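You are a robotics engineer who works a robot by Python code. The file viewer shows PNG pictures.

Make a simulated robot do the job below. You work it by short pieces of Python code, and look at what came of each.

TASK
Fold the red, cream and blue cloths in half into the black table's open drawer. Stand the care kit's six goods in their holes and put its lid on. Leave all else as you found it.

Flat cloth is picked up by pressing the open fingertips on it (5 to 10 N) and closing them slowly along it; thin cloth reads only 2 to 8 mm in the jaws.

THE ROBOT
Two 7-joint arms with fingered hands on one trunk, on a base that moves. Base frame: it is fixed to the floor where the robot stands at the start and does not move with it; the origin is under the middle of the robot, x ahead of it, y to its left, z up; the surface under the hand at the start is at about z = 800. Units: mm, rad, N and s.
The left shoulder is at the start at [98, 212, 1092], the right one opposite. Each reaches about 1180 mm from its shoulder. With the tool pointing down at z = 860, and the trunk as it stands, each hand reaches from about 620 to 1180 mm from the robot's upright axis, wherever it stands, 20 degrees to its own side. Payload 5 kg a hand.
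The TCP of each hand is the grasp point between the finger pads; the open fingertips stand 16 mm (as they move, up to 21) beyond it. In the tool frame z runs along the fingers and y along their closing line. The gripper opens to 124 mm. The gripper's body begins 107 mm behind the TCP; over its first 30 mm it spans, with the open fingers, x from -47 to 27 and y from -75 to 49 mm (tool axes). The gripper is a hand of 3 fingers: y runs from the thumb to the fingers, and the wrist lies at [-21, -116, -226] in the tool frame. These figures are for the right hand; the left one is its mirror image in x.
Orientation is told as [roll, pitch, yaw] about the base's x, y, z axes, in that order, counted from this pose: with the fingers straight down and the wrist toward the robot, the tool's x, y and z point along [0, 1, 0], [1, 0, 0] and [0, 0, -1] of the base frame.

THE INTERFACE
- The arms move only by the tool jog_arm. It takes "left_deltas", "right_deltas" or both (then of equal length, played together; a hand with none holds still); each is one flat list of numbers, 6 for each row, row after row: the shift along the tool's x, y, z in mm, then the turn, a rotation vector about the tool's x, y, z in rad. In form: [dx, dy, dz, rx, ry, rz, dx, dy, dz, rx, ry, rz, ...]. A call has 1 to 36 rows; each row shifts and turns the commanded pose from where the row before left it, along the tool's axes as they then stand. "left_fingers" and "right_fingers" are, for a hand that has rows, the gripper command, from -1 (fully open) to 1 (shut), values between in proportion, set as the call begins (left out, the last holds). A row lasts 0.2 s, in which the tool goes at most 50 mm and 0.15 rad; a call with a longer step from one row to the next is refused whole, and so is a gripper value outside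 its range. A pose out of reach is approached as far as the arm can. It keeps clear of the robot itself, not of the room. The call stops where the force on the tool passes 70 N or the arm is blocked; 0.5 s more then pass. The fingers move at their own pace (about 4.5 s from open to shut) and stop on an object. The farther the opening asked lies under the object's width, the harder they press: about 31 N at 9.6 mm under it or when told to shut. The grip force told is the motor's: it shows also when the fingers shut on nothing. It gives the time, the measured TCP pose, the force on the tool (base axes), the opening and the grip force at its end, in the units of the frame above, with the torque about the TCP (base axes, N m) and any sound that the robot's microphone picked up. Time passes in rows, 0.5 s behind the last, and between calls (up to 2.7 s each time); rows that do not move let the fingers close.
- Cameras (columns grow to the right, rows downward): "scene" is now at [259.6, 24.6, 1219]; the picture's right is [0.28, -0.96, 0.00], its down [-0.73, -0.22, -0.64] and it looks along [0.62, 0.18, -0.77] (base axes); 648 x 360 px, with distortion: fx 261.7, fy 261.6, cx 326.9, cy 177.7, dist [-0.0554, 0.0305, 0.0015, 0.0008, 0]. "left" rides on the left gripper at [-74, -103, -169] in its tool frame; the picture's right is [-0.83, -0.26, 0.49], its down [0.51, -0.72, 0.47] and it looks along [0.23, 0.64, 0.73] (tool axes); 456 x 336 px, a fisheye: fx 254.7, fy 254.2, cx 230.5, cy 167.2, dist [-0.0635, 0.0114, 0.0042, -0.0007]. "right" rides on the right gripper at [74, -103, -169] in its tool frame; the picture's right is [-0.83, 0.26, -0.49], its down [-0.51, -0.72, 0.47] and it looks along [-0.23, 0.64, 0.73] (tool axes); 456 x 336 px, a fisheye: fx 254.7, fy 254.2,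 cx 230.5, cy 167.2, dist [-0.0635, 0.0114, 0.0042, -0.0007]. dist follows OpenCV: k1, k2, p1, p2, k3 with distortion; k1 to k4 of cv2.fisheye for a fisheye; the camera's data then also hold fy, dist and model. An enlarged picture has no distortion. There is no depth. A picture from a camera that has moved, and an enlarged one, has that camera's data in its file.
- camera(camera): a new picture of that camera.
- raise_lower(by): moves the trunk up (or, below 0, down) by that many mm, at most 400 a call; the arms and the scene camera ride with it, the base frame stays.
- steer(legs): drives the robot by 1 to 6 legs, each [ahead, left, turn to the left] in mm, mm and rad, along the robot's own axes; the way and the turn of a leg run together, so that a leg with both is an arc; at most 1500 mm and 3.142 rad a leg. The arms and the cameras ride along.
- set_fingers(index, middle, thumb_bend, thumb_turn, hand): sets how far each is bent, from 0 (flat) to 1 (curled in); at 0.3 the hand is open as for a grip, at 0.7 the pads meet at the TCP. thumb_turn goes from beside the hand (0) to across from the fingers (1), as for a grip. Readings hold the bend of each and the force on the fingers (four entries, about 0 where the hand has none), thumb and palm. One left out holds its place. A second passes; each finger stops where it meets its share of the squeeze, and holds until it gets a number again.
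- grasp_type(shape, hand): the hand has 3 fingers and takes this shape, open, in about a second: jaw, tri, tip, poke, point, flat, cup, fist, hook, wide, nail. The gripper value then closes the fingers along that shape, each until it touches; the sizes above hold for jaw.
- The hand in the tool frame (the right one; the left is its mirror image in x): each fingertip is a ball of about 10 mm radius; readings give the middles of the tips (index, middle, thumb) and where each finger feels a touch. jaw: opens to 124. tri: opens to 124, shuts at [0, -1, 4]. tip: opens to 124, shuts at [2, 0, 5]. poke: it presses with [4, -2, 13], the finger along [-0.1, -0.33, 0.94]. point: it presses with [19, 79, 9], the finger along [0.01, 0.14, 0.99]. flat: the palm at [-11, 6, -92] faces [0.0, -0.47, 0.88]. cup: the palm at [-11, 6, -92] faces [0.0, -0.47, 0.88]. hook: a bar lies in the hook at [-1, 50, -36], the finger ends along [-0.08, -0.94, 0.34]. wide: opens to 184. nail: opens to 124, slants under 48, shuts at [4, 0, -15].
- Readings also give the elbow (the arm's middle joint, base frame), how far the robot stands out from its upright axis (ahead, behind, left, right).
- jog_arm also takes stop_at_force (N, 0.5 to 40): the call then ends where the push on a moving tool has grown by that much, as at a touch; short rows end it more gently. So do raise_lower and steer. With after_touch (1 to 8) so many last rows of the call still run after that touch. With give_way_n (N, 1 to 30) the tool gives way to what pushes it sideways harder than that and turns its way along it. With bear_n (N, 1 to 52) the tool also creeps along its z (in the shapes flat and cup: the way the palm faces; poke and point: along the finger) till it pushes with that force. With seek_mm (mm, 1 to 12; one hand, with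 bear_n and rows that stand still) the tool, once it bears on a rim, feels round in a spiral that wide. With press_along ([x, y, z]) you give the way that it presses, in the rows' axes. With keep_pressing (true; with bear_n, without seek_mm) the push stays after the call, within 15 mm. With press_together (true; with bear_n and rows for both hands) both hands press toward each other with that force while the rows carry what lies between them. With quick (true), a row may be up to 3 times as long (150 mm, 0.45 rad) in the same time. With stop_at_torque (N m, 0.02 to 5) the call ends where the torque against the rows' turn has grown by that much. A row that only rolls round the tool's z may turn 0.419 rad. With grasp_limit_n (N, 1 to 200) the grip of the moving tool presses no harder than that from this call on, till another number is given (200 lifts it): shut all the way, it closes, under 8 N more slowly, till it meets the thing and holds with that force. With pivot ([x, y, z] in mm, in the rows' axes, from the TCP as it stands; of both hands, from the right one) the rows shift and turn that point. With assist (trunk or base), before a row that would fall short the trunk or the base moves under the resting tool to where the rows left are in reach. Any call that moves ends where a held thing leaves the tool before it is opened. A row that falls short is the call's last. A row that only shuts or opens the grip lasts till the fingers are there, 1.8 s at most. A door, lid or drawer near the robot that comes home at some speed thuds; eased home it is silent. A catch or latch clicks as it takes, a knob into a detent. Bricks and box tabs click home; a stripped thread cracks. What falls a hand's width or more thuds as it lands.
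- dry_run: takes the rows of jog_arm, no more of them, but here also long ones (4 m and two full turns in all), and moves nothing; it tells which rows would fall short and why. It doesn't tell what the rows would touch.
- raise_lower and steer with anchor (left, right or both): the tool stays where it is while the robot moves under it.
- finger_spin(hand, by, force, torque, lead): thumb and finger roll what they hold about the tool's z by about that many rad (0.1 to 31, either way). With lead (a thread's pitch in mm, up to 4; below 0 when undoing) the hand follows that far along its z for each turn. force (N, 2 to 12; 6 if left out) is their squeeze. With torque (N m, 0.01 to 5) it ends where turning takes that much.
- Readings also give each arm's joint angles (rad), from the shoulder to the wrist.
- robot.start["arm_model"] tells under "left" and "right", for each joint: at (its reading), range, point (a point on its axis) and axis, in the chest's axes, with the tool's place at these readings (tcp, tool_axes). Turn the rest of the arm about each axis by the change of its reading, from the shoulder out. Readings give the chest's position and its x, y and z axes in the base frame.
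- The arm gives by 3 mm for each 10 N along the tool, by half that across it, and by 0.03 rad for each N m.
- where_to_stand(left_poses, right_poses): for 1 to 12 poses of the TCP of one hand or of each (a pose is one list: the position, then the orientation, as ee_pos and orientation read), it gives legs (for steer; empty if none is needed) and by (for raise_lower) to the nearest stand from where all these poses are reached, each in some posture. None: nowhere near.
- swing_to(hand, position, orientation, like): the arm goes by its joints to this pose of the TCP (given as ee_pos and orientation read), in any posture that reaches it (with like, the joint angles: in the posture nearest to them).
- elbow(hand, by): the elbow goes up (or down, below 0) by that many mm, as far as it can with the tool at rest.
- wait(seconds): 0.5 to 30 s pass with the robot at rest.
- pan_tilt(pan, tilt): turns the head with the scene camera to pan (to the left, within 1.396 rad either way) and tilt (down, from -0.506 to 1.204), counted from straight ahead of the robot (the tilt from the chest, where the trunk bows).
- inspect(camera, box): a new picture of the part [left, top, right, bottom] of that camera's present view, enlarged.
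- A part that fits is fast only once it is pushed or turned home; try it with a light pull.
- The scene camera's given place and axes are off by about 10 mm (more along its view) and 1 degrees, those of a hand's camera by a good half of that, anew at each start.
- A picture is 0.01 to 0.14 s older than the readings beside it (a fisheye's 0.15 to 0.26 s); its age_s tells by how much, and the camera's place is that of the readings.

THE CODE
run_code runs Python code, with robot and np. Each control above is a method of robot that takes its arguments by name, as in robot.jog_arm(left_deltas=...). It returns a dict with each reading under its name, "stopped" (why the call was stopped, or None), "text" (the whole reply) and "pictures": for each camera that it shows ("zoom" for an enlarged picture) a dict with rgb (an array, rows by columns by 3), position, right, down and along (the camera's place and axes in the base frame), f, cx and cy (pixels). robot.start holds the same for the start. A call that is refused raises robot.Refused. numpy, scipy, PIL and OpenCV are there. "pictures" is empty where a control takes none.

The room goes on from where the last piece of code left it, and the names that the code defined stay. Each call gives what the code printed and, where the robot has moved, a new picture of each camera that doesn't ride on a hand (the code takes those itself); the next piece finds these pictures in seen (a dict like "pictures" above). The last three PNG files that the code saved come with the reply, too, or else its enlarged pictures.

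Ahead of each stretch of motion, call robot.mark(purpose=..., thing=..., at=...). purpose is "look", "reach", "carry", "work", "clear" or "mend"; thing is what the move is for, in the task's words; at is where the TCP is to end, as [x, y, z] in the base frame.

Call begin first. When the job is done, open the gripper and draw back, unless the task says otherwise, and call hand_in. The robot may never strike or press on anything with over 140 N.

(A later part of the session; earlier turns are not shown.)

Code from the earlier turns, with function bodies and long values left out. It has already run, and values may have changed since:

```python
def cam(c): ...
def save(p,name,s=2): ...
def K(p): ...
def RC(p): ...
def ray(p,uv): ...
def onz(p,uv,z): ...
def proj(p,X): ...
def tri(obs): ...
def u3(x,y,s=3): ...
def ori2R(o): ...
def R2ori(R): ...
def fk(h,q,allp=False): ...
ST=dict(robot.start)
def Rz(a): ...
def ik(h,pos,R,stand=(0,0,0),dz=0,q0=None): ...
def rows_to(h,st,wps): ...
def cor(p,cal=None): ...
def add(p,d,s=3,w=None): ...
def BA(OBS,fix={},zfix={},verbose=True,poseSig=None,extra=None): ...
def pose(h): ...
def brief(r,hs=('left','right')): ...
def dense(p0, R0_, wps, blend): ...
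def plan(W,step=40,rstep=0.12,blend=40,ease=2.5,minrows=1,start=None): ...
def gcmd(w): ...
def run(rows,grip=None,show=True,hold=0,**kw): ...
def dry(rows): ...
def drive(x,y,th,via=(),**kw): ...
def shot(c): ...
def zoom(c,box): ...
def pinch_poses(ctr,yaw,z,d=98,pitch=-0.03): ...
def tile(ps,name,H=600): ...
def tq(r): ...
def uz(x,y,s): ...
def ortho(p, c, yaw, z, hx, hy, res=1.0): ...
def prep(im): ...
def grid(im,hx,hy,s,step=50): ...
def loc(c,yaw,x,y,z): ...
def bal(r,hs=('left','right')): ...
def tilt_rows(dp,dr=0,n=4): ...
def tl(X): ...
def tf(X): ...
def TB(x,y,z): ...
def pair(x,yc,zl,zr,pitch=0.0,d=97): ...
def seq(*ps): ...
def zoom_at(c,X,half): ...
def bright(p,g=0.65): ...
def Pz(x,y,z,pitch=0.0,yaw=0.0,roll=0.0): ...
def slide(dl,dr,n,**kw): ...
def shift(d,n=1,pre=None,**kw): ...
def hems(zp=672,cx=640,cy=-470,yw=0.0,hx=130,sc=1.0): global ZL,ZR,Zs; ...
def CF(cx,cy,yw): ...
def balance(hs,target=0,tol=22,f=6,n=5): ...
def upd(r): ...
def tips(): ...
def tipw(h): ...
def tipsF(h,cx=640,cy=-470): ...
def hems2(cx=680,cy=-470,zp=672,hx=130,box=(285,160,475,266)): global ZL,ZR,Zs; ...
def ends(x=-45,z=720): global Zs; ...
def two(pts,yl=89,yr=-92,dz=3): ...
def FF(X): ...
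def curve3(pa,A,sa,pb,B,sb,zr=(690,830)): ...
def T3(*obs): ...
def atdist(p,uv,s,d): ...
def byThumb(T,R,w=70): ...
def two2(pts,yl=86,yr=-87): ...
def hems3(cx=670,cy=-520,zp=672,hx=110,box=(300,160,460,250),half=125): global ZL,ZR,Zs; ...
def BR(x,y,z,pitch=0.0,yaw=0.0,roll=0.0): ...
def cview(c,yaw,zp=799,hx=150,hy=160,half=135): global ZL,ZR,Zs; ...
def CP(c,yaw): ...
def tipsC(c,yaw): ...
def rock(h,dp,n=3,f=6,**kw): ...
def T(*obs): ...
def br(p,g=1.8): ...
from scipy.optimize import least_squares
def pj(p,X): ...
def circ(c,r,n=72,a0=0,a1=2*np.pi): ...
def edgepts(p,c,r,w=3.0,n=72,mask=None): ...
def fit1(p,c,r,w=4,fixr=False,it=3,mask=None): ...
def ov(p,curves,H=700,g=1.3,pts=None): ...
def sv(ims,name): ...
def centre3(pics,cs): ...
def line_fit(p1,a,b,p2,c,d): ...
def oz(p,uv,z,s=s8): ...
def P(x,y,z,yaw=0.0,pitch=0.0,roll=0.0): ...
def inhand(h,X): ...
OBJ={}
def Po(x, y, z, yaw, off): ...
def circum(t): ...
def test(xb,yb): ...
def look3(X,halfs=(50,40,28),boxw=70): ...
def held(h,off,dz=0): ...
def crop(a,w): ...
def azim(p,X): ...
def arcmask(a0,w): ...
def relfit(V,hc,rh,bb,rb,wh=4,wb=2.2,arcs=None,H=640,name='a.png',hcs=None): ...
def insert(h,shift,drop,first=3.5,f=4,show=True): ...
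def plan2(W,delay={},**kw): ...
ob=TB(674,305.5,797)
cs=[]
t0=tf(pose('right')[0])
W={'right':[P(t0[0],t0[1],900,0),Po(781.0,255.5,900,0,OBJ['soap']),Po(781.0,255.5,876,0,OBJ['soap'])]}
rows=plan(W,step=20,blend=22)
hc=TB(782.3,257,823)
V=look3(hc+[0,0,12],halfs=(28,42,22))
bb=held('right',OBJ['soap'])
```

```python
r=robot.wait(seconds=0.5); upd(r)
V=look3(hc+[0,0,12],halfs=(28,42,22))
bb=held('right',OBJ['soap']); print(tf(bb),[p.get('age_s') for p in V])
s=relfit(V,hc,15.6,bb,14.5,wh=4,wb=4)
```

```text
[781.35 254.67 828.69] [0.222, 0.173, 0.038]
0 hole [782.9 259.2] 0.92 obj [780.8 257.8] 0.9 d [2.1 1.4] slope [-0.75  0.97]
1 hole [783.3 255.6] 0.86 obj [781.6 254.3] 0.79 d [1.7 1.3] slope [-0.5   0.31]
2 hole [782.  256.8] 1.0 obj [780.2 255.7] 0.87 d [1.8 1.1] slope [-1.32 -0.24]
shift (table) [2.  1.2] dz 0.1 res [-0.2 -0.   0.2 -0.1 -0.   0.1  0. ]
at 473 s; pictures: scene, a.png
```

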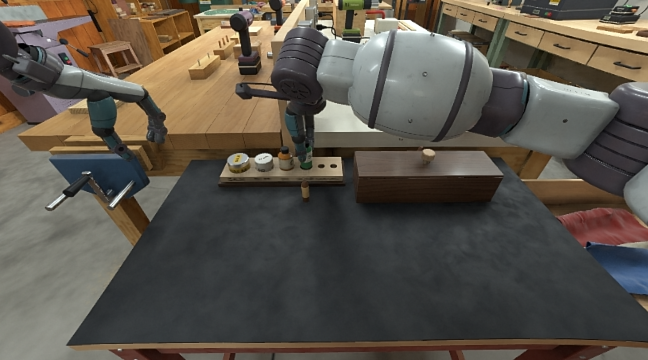

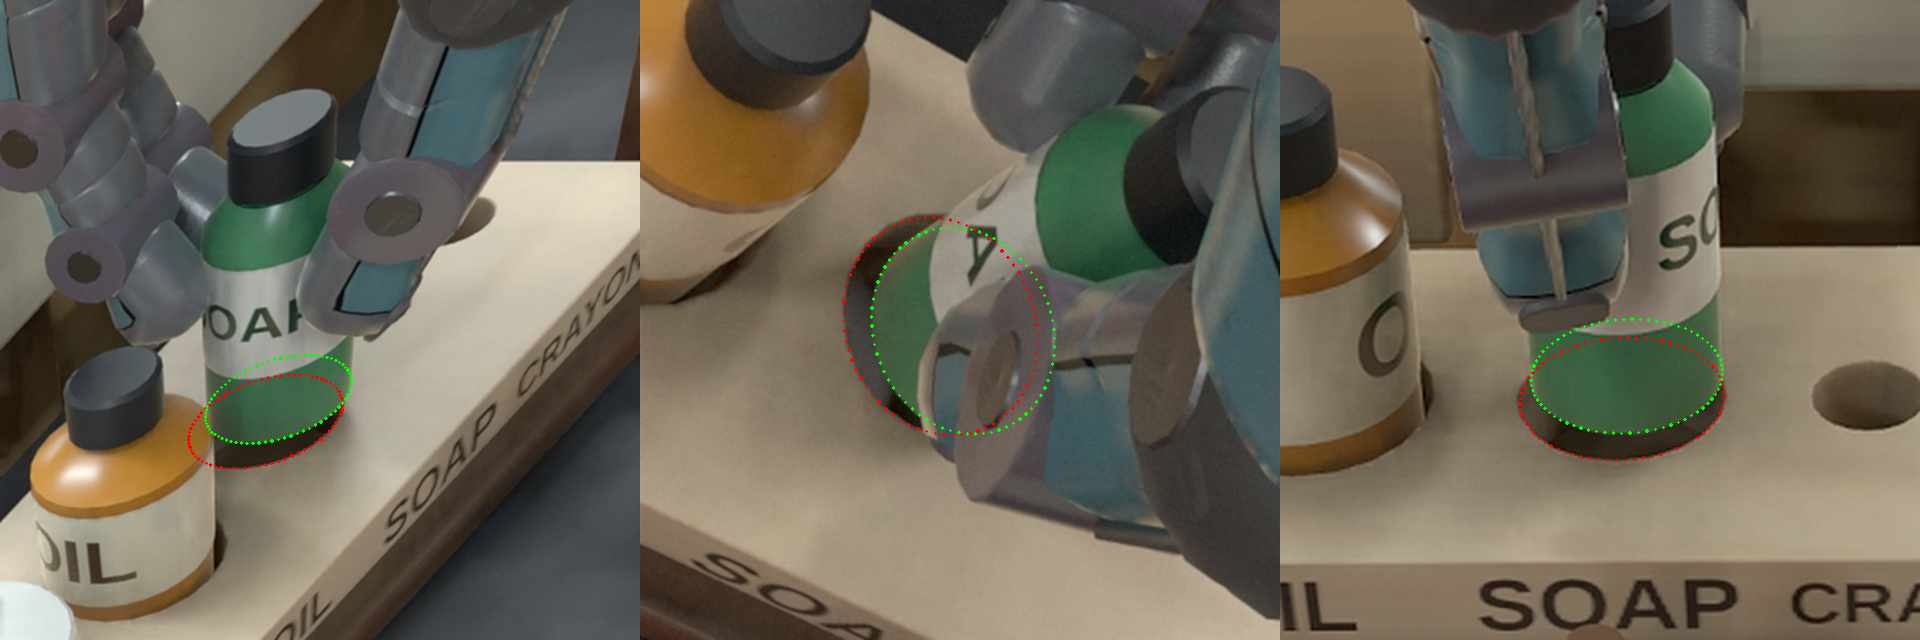

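```python
r=insert('right',s,26)
# crayon 1 from the standing cameras
oc=TB(688,254.3,797); V=look3(oc+[0,0,28],halfs=(24,40,20)); cs=[]
for p in V:
    try:
        c,rr,q,E=fit1(p,oc,7.3,w=4,mask=arcmask(azim(p,oc),1.4)); cs.append(c); print(np.round(tf(c),1),round(rr,1),q)
    except Exception as e: cs.append(oc); print(e)
sv([crop(ov(p,[circ(c+[0,0,56],3.5),circ(c+[0,0,48],7.3),circ(c,7.3)],H=640),640) for p,c in zip(V,cs)],'a.png')
```

```text
t 475.2 stopped stopped in row 9 (right hand): the force on the tool changed by as much as was asked; the commanded pose now lies on the row's line, as far along as the tool got base [-39.9, 206.0, 0.082]
  right [756.2, 328.2, 855.7] [0.002, 0.005, 0.086] F [0.0, 0.1, 0.5] w 19.6 g 9.9 ff [3.5, 6.1, 0.0, 0.1, 9.4, 0.1] tips [[9.6, 15.1, 3.2], [-14.5, 19.8, 5.5], [0.7, -21.8, 3.7]]
  > right joints allow a turn about the tool's z of: [2.269, -3.84]
  > stops so far: 1
  > stopped in row 9 (right hand): the force on the tool changed by as much as was asked; the commanded pose now lies on the row's line, as far along as the tool got
moved [  1.3   2.  -20.1] wanted [1.9 1.4 0. ]
[688.6 255.  797. ] 7.4 0.8709677419354839
[688.  251.9 797. ] 7.7 1.0
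[687.2 253.6 797. ] 7.3 1.0
at 475 s; pictures: scene, a.png
```

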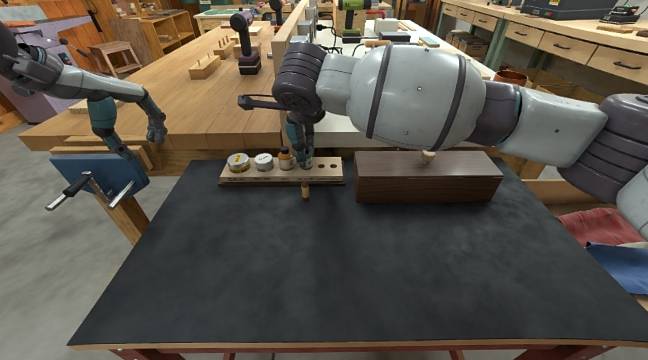

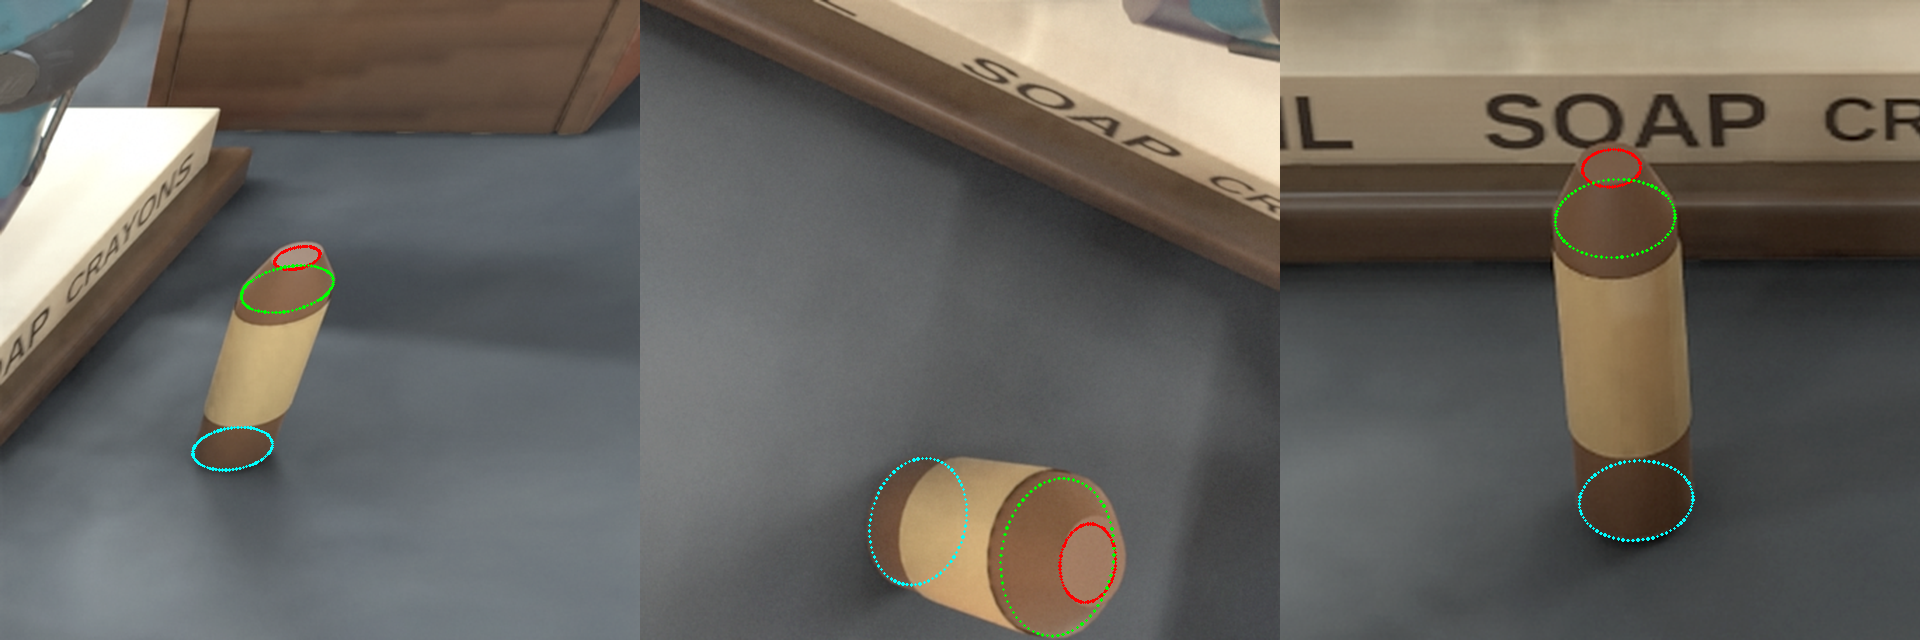

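```python
robot.mark(purpose="clear",thing="soap",at=[756,328,900])
r=run({'right':np.zeros((2,6))},grip={'right':gcmd(37)},show=False)
t0=tf(pose('right')[0])
W={'right':[P(t0[0],t0[1],902,0),P(722,256,902,0),Po(687.8,252.3,880,0,(-4.2,2.3))]}
rows=plan(W,step=20,blend=16); print(len(rows['right']))
robot.mark(purpose="reach",thing="crayon",at=[float(v) for v in TB(686,256,844)])
r=run(rows,hold=1)
V=look3(oc+[0,0,35],halfs=(24,40,20)); cs=[]
for p in V:
    try:
        c,rr,q,E=fit1(p,oc,7.4,w=4,fixr=True,mask=arcmask(azim(p,oc),1.4)); cs.append(c); print(np.round(tf(c),1),round(rr,1),q)
    except Exception as e: cs.append(oc); print(e)
sv([crop(ov(p,[circ(c+[0,0,57],3.8),circ(c+[0,0,48],7.5),circ(c,7.4)],H=640),640) for p,c in zip(V,cs)],'a.png')
```

```text
10
t 479.0 stopped None base [-39.9, 205.9, 0.082]
  right [660.4, 314.8, 879.6] [0.003, -0.007, 0.086] F [0.0, 0.4, 0.0] w 36.3 g 0.1 ff [0.0, 0.0, 0.0, 0.0, 0.0, 0.1] tips [[8.3, 28.7, 5.1], [-16.0, 27.5, 3.9], [-0.2, -30.0, 4.8]]
  > right joints allow a turn about the tool's z of: [2.094, -4.189]
  > stops so far: 1
[688.8 255.2 797. ] 7.4 0.7741935483870968
[686.1 252.9 797. ] 7.4 0.90625
[687.4 253.6 797. ] 7.4 1.0
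at 479 s; pictures: scene, a.png
```

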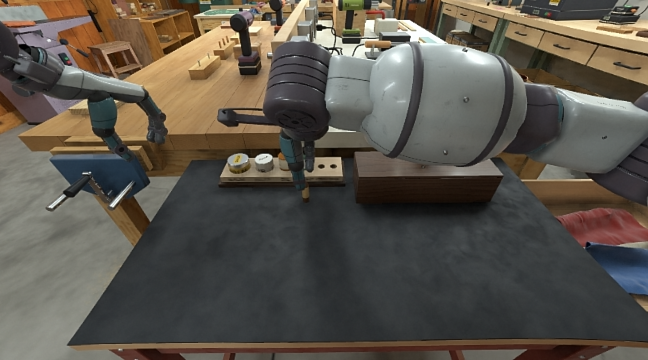

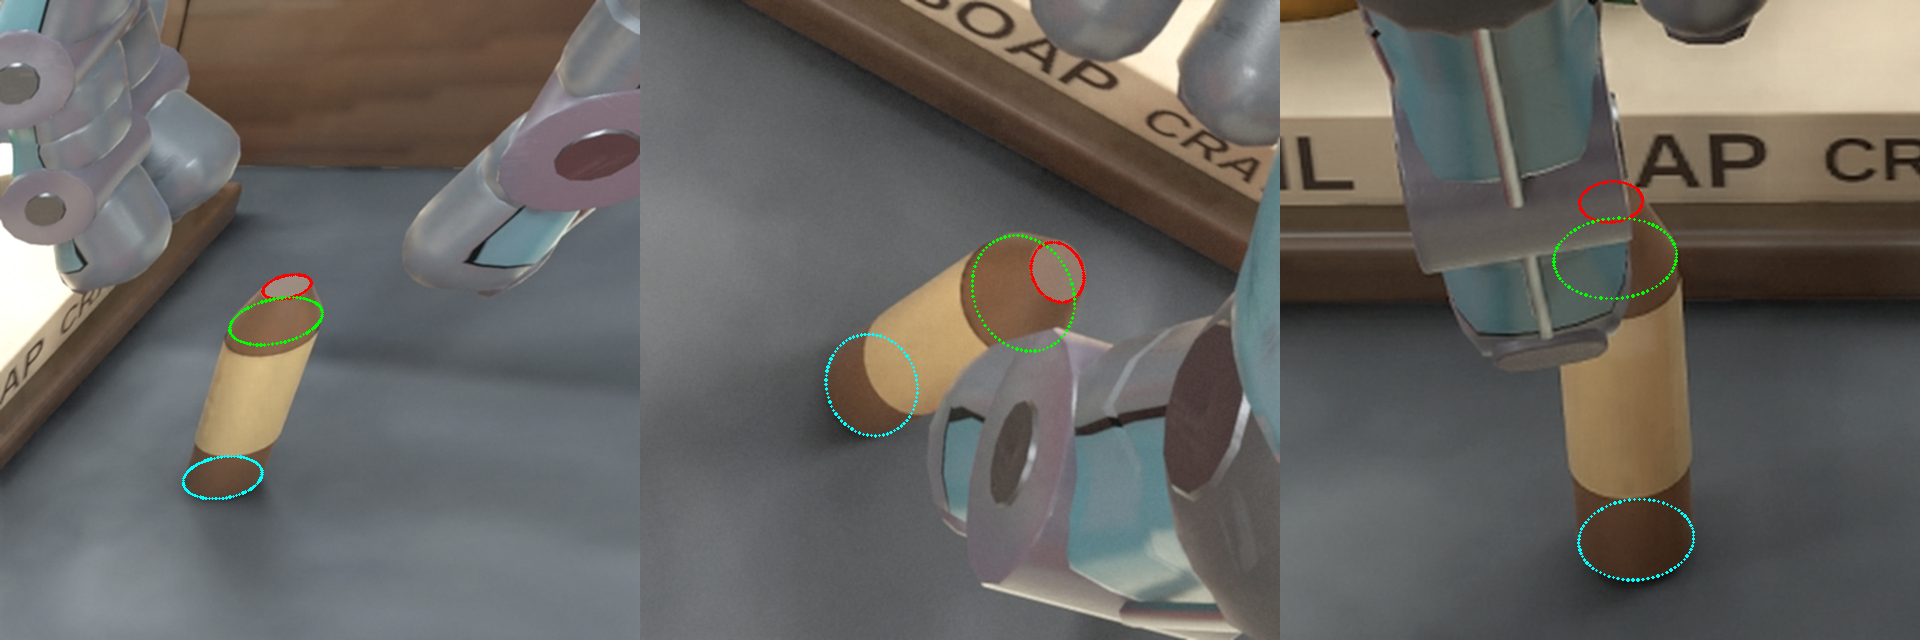

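```python
W={'right':[Po(686.6,252.9,843,0,(-4.4,3.2))]}
r=run(plan(W,step=12,minrows=4),grip={'right':gcmd(28)},show=False)
r=run({'right':np.zeros((6,6))},grip={'right':1},grasp_limit_n=8)
V=look3(oc+[0,0,30],halfs=(24,40,20)); cs=[]
for p in V:
    try:
        c,rr,q,E=fit1(p,oc,7.4,w=4,fixr=True,mask=arcmask(azim(p,oc),1.4)); cs.append(c); print(np.round(tf(c),1),round(rr,1),q)
    except Exception as e: cs.append(oc); print(e)
print(inhand('right',cs[1]),circum(np.array(ST['right_fingertips']).reshape(-1,3)))
sv([crop(ov(p,[circ(c+[0,0,57],3.8),circ(c+[0,0,48],7.5),circ(c,7.4)],H=640),640) for p,c in zip(V,cs)],'a.png')
```

```text
t 483.1 stopped None base [-39.9, 206.0, 0.082]
  right [658.2, 316.1, 843.3] [0.004, 0.005, 0.088] F [0.0, 0.3, 0.0] w 3.7 g 5.9 ff [1.4, 4.5, 0.0, 0.0, 4.8, 0.1] tips [[7.4, 8.1, 4.4], [-15.6, 9.7, 4.5], [0.5, -15.7, 4.6]]
  > right joints allow a turn about the tool's z of: [1.571, -4.189]
  > stops so far: 1
[684.  256.6 797. ] 7.4 0.967741935483871
[688.1 251.8 797. ] 7.4 0.5
[683.2 255.6 797. ] 7.4 1.0
[-6.13  5.1  46.25] (array([-4.81, -1.26]), np.float64(15.383125169689132))
at 483 s; pictures: scene, a.png
```

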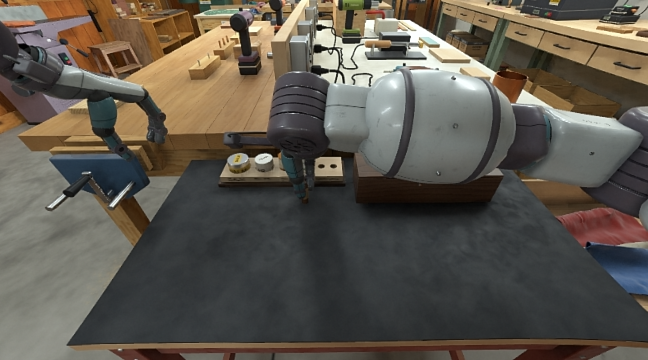

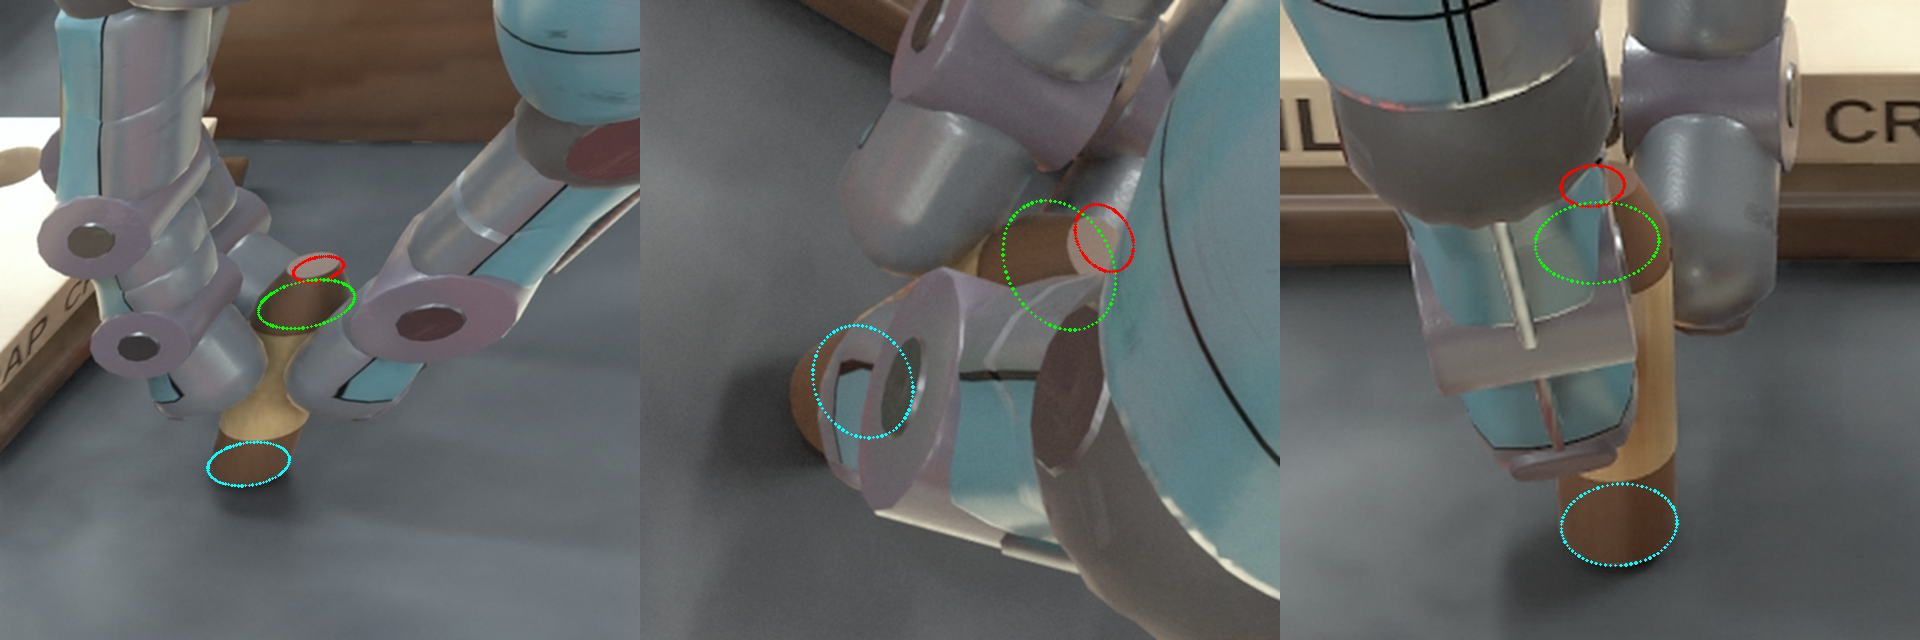

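```python
OBJ['cr1']=np.array([-3.0,-1.4,46.3])
t0=tf(pose('right')[0])
W={'right':[P(t0[0],t0[1]-3,888,0),Po(782.8,218.3,893,-0.2,OBJ['cr1']),Po(782.8,218.3,875,-0.2,OBJ['cr1'])]}
rows=plan(W,step=18,blend=18); print(len(rows['right']))
robot.mark(purpose="carry",thing="crayon",at=[float(v) for v in Po(782.8,218.3,854,-0.2,OBJ['cr1'])[0]])
r=run(rows,grip={'right':1},grasp_limit_n=10,hold=2)
hc=TB(782.4,219.3,823); V=look3(hc+[0,0,14],halfs=(22,36,16))
bb=held('right',OBJ['cr1']); print(tf(bb))
s=relfit(V,hc,8.6,bb,7.4,wh=3.5,wb=3.5)
```

```text
12
t 486.0 stopped None base [-39.9, 206.0, 0.082]
  right [762.5, 288.3, 875.1] [-0.002, -0.002, -0.119] F [-0.1, 0.3, -0.2] w 4.1 g 6.2 ff [1.9, 7.1, 0.0, 0.0, 6.8, 0.0] tips [[8.3, 6.6, 4.8], [-15.3, 10.0, 5.2], [0.9, -14.9, 3.0]]
  > right joints allow a turn about the tool's z of: [2.094, -4.014]
  > stops so far: 1
[782.75 218.2  828.8 ]
0 hole [782.8 221.8] 0.86 obj [783.9 221.6] 0.82 d [-1.2  0.2] slope [-0.77  1.1 ]
1 hole [783.7 217.6] 1.0 obj [780.8 221.1] 0.81 d [ 2.9 -3.5] slope [-0.41  0.41]
2 hole [781.8 219.4] 1.0 obj [783.6 219.6] 0.81 d [-1.8 -0.2] slope [-1.33 -0.15]
shift (table) [ 1.5 -2.2] dz 2.0 res [ 1.4  0.  -2.3  2.   0.9 -2.   0.6]
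at 486 s; pictures: scene, a.png
```

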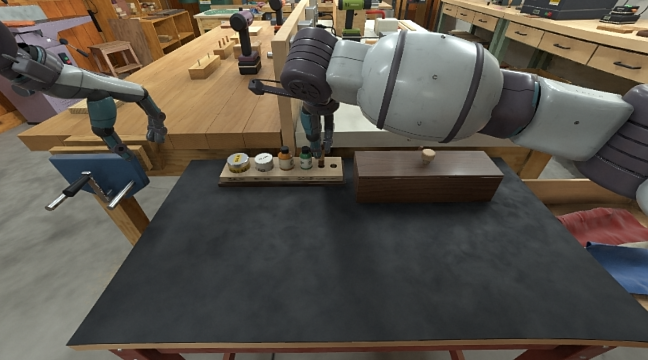

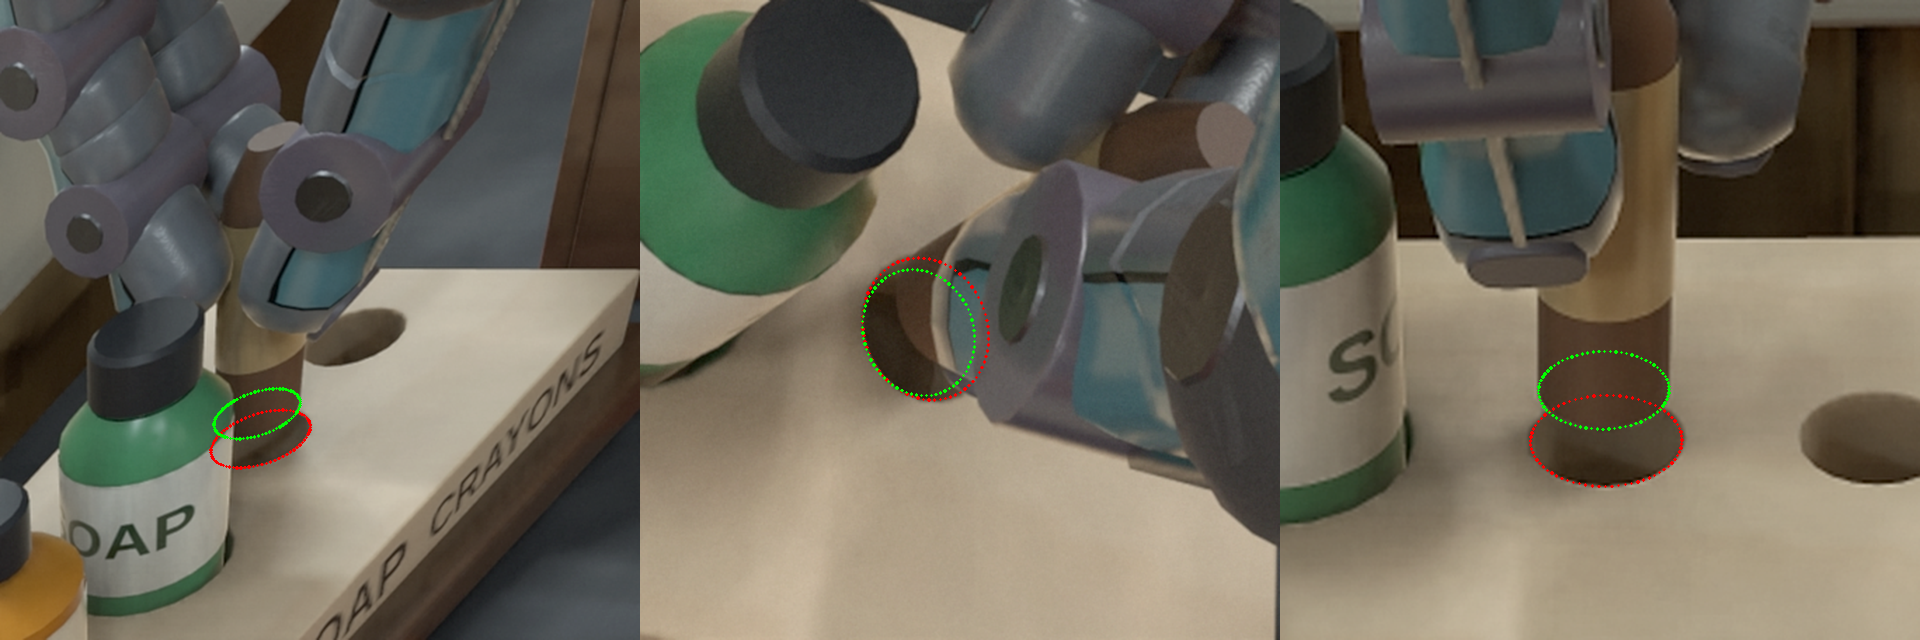

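```python
s=TB(-1.0,-0.2,0)
r=insert('right',s,25,f=3)
V=look3(hc+[0,0,20],halfs=(22,36,20))
sv([crop(ov(p,[],H=640),640) for p in V],'a.png')
```

```text
t 488.5 stopped stopped in row 9 (right hand): the force on the tool changed by as much as was asked; the commanded pose now lies on the row's line, as far along as the tool got base [-39.9, 206.0, 0.082]
  right [761.5, 288.3, 854.6] [-0.002, -0.002, -0.119] F [-0.3, 0.3, 0.2] w 4.1 g 7.9 ff [1.6, 8.3, 0.1, 0.1, 9.1, 0.1] tips [[8.3, 6.6, 4.8], [-16.1, 9.9, 4.4], [1.5, -13.9, 3.1]]
  > right joints allow a turn about the tool's z of: [1.745, -4.014]
  > stops so far: 1
  > stopped in row 9 (right hand): the force on the tool changed by as much as was asked; the commanded pose now lies on the row's line, as far along as the tool got
moved [ -1.    0.  -20.5] wanted [-1.  -0.3  0. ]
at 488 s; pictures: scene, a.png
```

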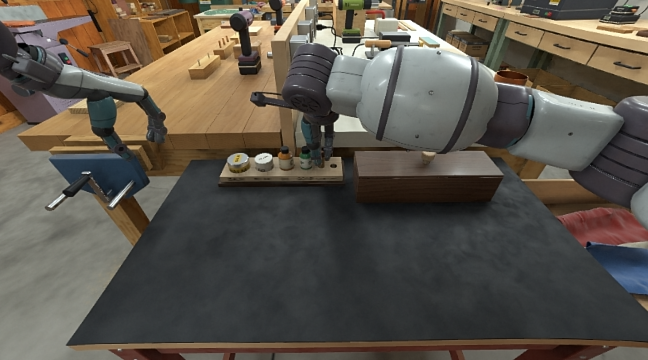

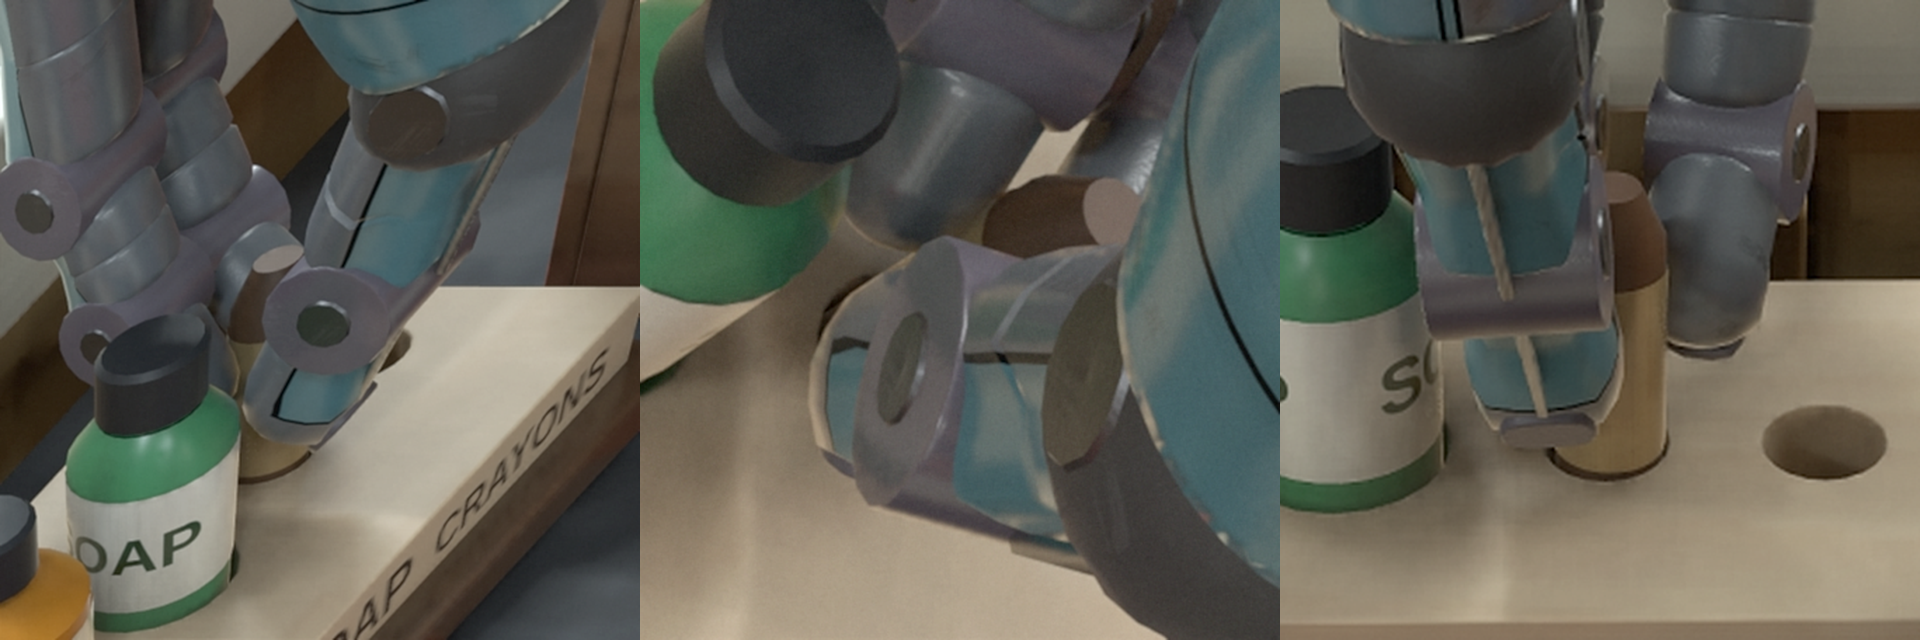

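```python
robot.mark(purpose="clear",thing="crayon",at=[761,288,900])
r=run({'right':np.zeros((2,6))},grip={'right':gcmd(24)},show=False)
t0=tf(pose('right')[0])
W={'right':[P(t0[0],t0[1]-1,895,-0.2),P(790,170,918,0.1),P(812,10,918,1.25),Po(823.8,-37.7,895,1.53,(-4.4,-1))]}
rows=plan(W,step=26,rstep=0.14,blend=20); print(len(rows['right'])); dry(rows)
robot.mark(purpose="reach",thing="crayon",at=[float(v) for v in TB(819,-38,843)])
r=run(rows,grip={'right':gcmd(32)},hold=1)
oc=TB(823.8,-37.7,797)
Rc=cor(zoom_at('right',oc+[0,0,35],48)); Sc=cor(zoom('scene',[395,105,495,175]))
c,rr,q,E=fit1(Rc,oc,7.4,w=5,fixr=True,mask=arcmask(azim(Rc,oc),1.4)); print(np.round(tf(c),1),q)
edge=np.array([TB(864,y,873) for y in range(-120,60,3)]); lidf=np.array([TB(775,y,873.5) for y in range(-120,60,3)])
sv([ov(p,[circ(c+[0,0,57],3.8),circ(c+[0,0,48],7.5),circ(c,7.4),edge,lidf],H=680) for p in (Rc,Sc)],'a.png')
```

```text
17
17 rows: every row is in reach
t 493.7 stopped None base [-39.9, 206.0, 0.082]
  right [819.4, 34.5, 895.8] [0.002, 0.004, 1.622] F [0.1, 0.2, 0.0] w 31.4 g 0.2 ff [0.0, 0.0, 0.0, 0.0, 0.0, 0.0] tips [[9.5, 26.0, 5.6], [-15.9, 25.6, 3.4], [-0.2, -27.3, 3.3]]
  > right joints allow a turn about the tool's z of: [4.014, -1.92]
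  > stops so far: 1
[824.5 -37.8 797. ] 0.875
at 494 s; pictures: scene, a.png
```

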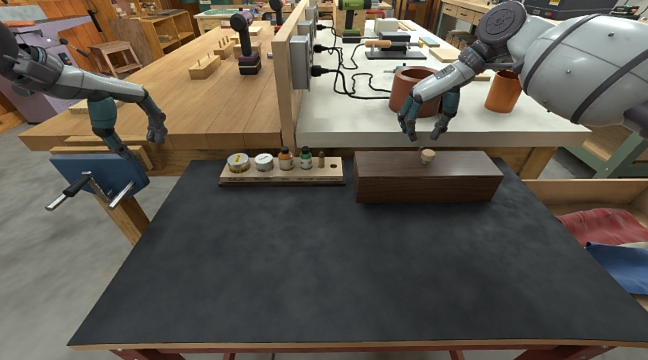

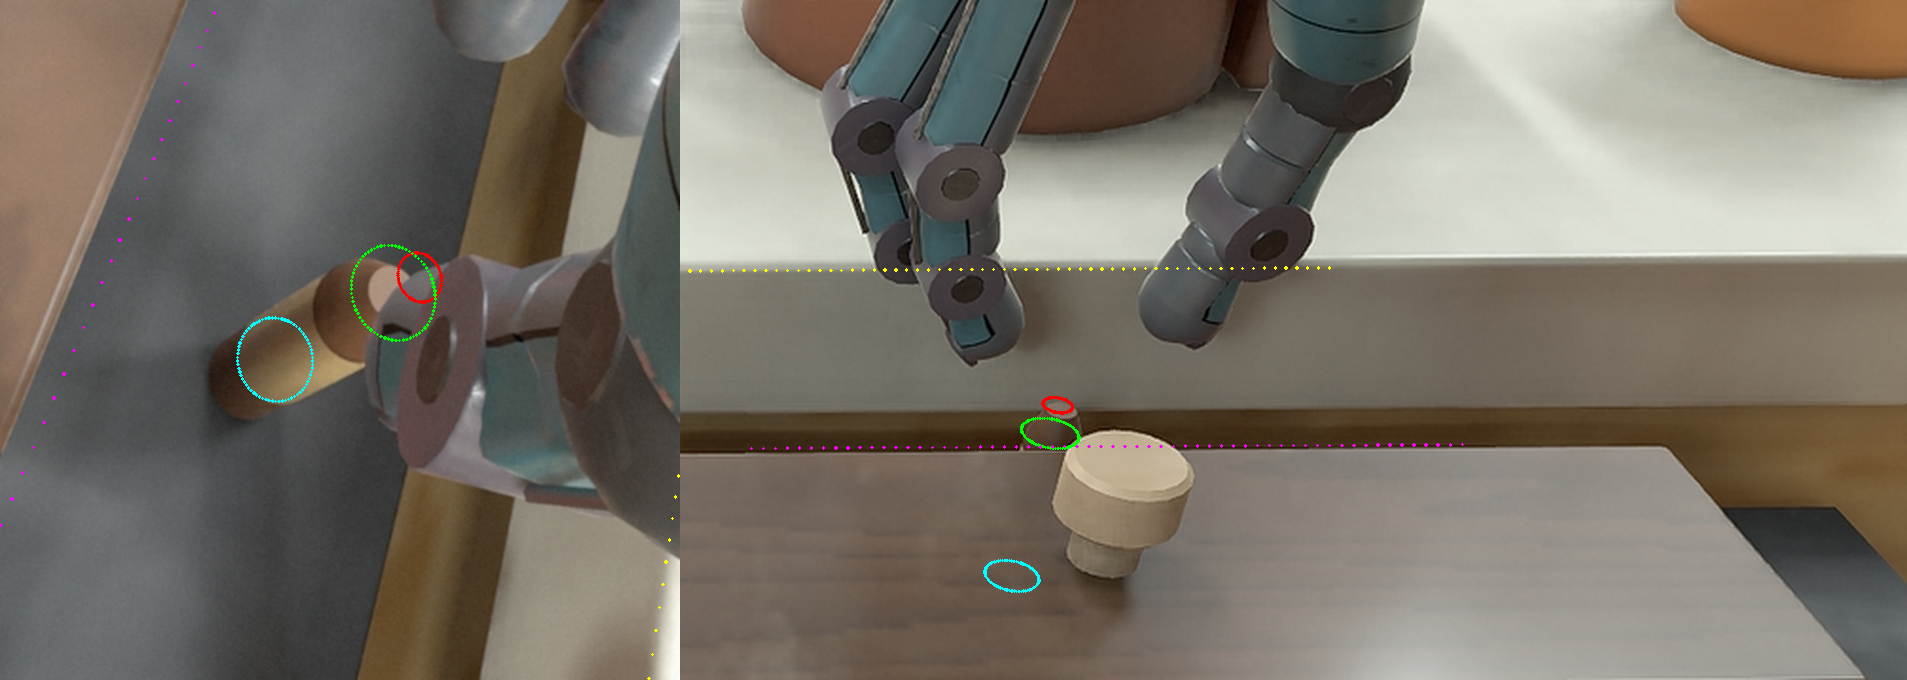

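```python
c,rr,q,E=fit1(Rc,TB(820,-39.5,797),7.4,w=2,fixr=True,mask=arcmask(azim(Rc,oc),1.5)); print(np.round(tf(c),1),q)
c2,rr,q,E=fit1(Rc,c+[0,0,57],3.8,w=1.5,fixr=True); print(np.round(tf(c2),1),q)
print('scene tip',oz(Sc,(1061-680,410),854,359/680))
Rk=cor(zoom_at('right',TB(726,-15,895),35)); 
ck=[]
for p in (Sc,Rk):
    c3,rr,q,E=fit1(p,TB(725,-15,901),12,w=4); ck.append(c3); print('knob',np.round(tf(c3),1),rr,q)
print(tf(centre3([Sc,Rk],ck)[0]))
sv([ov(Rc,[circ(c+[0,0,57],3.8),circ(c+[0,0,48],7.5),circ(c,7.4)],H=680),ov(Rk,[circ(ck[1],12)],H=680)],'a.png')
```

```text
[820.2 -42.8 797. ] 0.9142857142857143
[820.5 -41.9 854. ] 0.7741935483870968
scene tip [821.6 -38.1 854. ]
knob [725.8 -15.2 901. ] 14.097668717827448 0.855072463768116
knob [722.9 -16.8 901. ] 12.669182830597915 0.8059701492537313
[723.7  -15.55 901.2 ]
at 494 s; pictures: a.png
```

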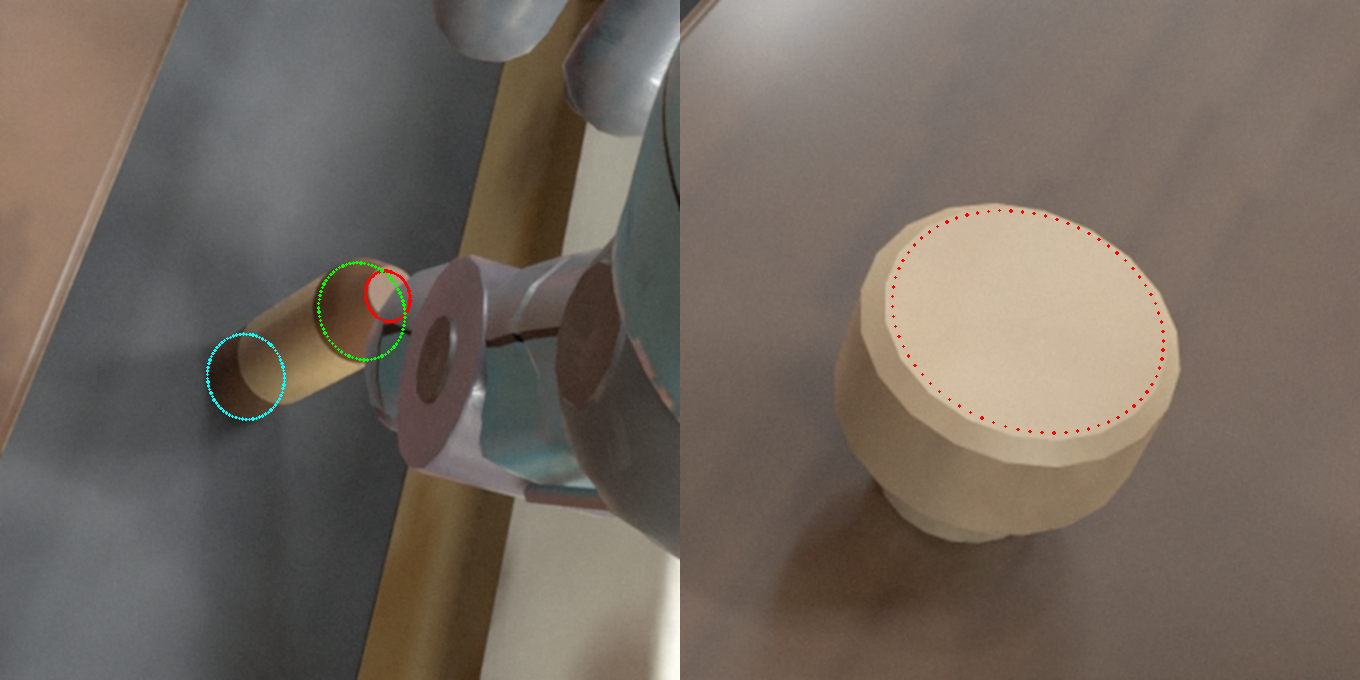

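```python
W={'right':[Po(820.3,-42.1,880,1.53,(-4.0,-1.0)),Po(820.3,-42.1,843,1.53,(-4.0,-1.0))]}
r=run(plan(W,step=12,blend=8,minrows=5),grip={'right':gcmd(28)})
r=run({'right':np.zeros((6,6))},grip={'right':1},grasp_limit_n=8)
Rc=cor(zoom_at('right',oc+[0,0,30],40))
print(circum(np.array(ST['right_fingertips']).reshape(-1,3)))
OBJ['cr2']=np.array([-3.6,-1.2,pose('right')[0][2]-797]); bb=held('right',OBJ['cr2'])
sv([ov(Rc,[circ(bb+[0,0,57],3.8),circ(bb+[0,0,48],7.5),circ(bb,7.4)],H=680)],'a.png')
```

```text
t 495.4 stopped None base [-39.9, 206.0, 0.082]
  right [817.0, 29.2, 842.8] [0.004, -0.002, 1.611] F [-0.2, 0.1, 0.0] w 29.2 g 0.1 ff [0.0, 0.0, 0.0, 0.1, 0.0, 0.0] tips [[8.7, 22.8, 5.1], [-15.9, 24.3, 3.2], [-0.3, -25.5, 3.6]]
  > right joints allow a turn about the tool's z of: [3.84, -1.92]
  > stops so far: 1
t 498.0 stopped None base [-39.9, 206.0, 0.082]
  right [816.9, 29.3, 842.8] [0.004, -0.002, 1.611] F [-0.1, 0.2, 0.1] w 5.2 g 5.9 ff [1.7, 3.7, 0.0, 0.0, 4.3, 0.1] tips [[8.5, 6.2, 3.5], [-15.9, 14.1, 4.7], [0.7, -12.4, 3.3]]
  > right joints allow a turn about the tool's z of: [3.84, -1.92]
  > stops so far: 1
(array([-6.48,  1.55]), np.float64(15.690246814182384))
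at 498 s; pictures: scene, a.png
```

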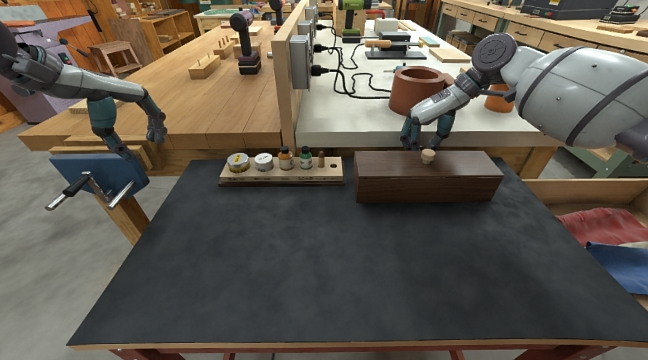

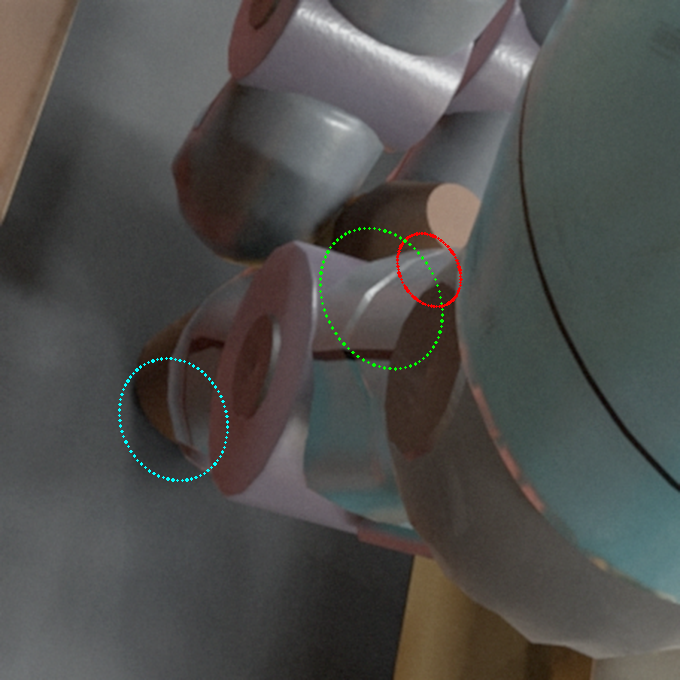

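```python
print([ (h,np.round(tf(pose(h)[0]),1)) for h in ('left','right')])
Rc=cor(zoom_at('right',oc+[0,0,30],40)); k68=456/680
top=onz(Rc,(456*k68,216*k68),854); ct,_,q,E=fit1(Rc,top,3.8,w=1.2,fixr=True); print('tip',np.round(inhand('right',ct),1),q)
P_=np.array([onz(Rc,(u*k68,v*k68),797) for u,v in [(137,372),(136,392),(145,416),(160,434),(172,443)]])[:,:2]
sol=least_squares(lambda q_: np.hypot(P_[:,0]-q_[0],P_[:,1]-q_[1])-7.4, ct[:2]); cb=np.r_[sol.x,797]; print('foot',np.round(inhand('right',cb),1),np.round(sol.fun,2))
sv([ov(Rc,[circ(ct,3.8),circ(cb,7.4)],H=680)],'a.png')
```

```text
[('left', array([712.5, 584.8, 935.5])), ('right', array([816.4, -41.8, 842.8]))]
tip [ -5.1   6.1 -11.2] 0.875
foot [-4.4  3.3 45.8] [-0.07  0.09  0.   -0.06  0.02]
at 498 s; pictures: a.png
```

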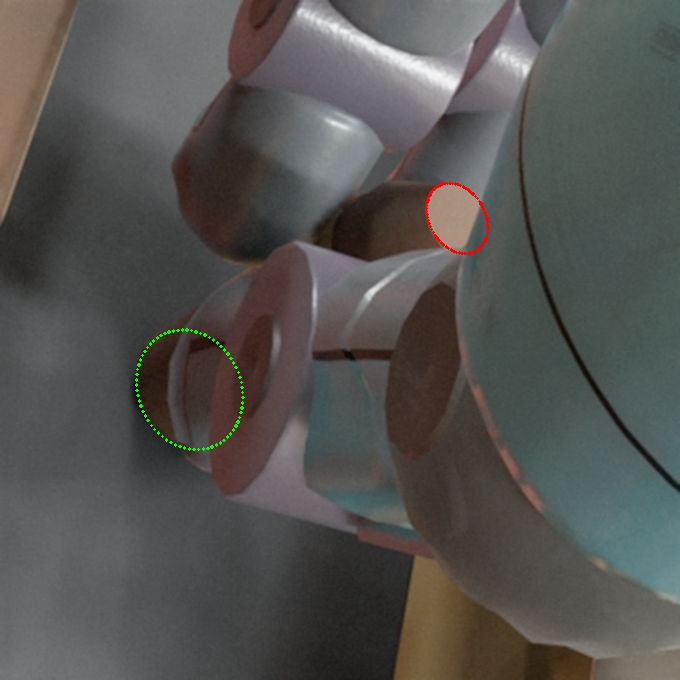

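```python
OBJ['cr2']=np.array([-4.4,3.3,45.8])
t0=tf(pose('right')[0])
W={'right':[P(t0[0],t0[1],915,1.53),P(810,0,935,1.2),P(786,170,930,-0.1),Po(783.3,187.5,905,-0.3,OBJ['cr2']),Po(783.3,187.5,874.8,-0.3,OBJ['cr2'])]}
rows=plan(W,step=24,rstep=0.14,blend=18); print(len(rows['right'])); dry(rows)
robot.mark(purpose="carry",thing="crayon",at=[float(v) for v in Po(783.3,187.5,854,-0.3,OBJ['cr2'])[0]])
r=run(rows,grip={'right':1},grasp_limit_n=10,hold=2)
hc=TB(782.4,188.7,823); V=look3(hc+[0,0,14],halfs=(22,36,16))
bb=held('right',OBJ['cr2']); print(tf(bb))
s=relfit(V,hc,8.6,bb,7.4,wh=3.5,wb=2.5)
```

```text
20
20 rows: every row is in reach
t 502.7 stopped None base [-39.9, 205.9, 0.082]
  right [760.9, 260.4, 874.4] [0.003, -0.002, -0.209] F [0.0, 0.1, -0.1] w 3.3 g 7.7 ff [1.6, 5.8, 0.1, 0.1, 6.1, 0.0] tips [[8.5, 6.2, 3.5], [-16.1, 12.9, 5.2], [1.0, -12.3, 3.0]]
  > right joints allow a turn about the tool's z of: [1.745, -4.189]
  > stops so far: 1
[782.65 188.23 828.59]
0 hole [782.8 191. ] 0.9 obj [779.7 192.6] 0.9 d [ 3.1 -1.6] slope [-0.78  1.21]
1 hole [783.6 186.7] 0.97 obj [781.5 190.6] 0.77 d [ 2.1 -3.9] slope [-0.39  0.46]
2 hole [781.9 188.6] 1.0 obj [779.5 190. ] 0.97 d [ 2.4 -1.4] slope [-1.33 -0.07]
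shift (table) [ 2.6 -2.3] dz 0.1 res [-0.5 -0.7  0.3  1.6  0.2 -0.9  0. ]
at 503 s; pictures: scene, a.png
```

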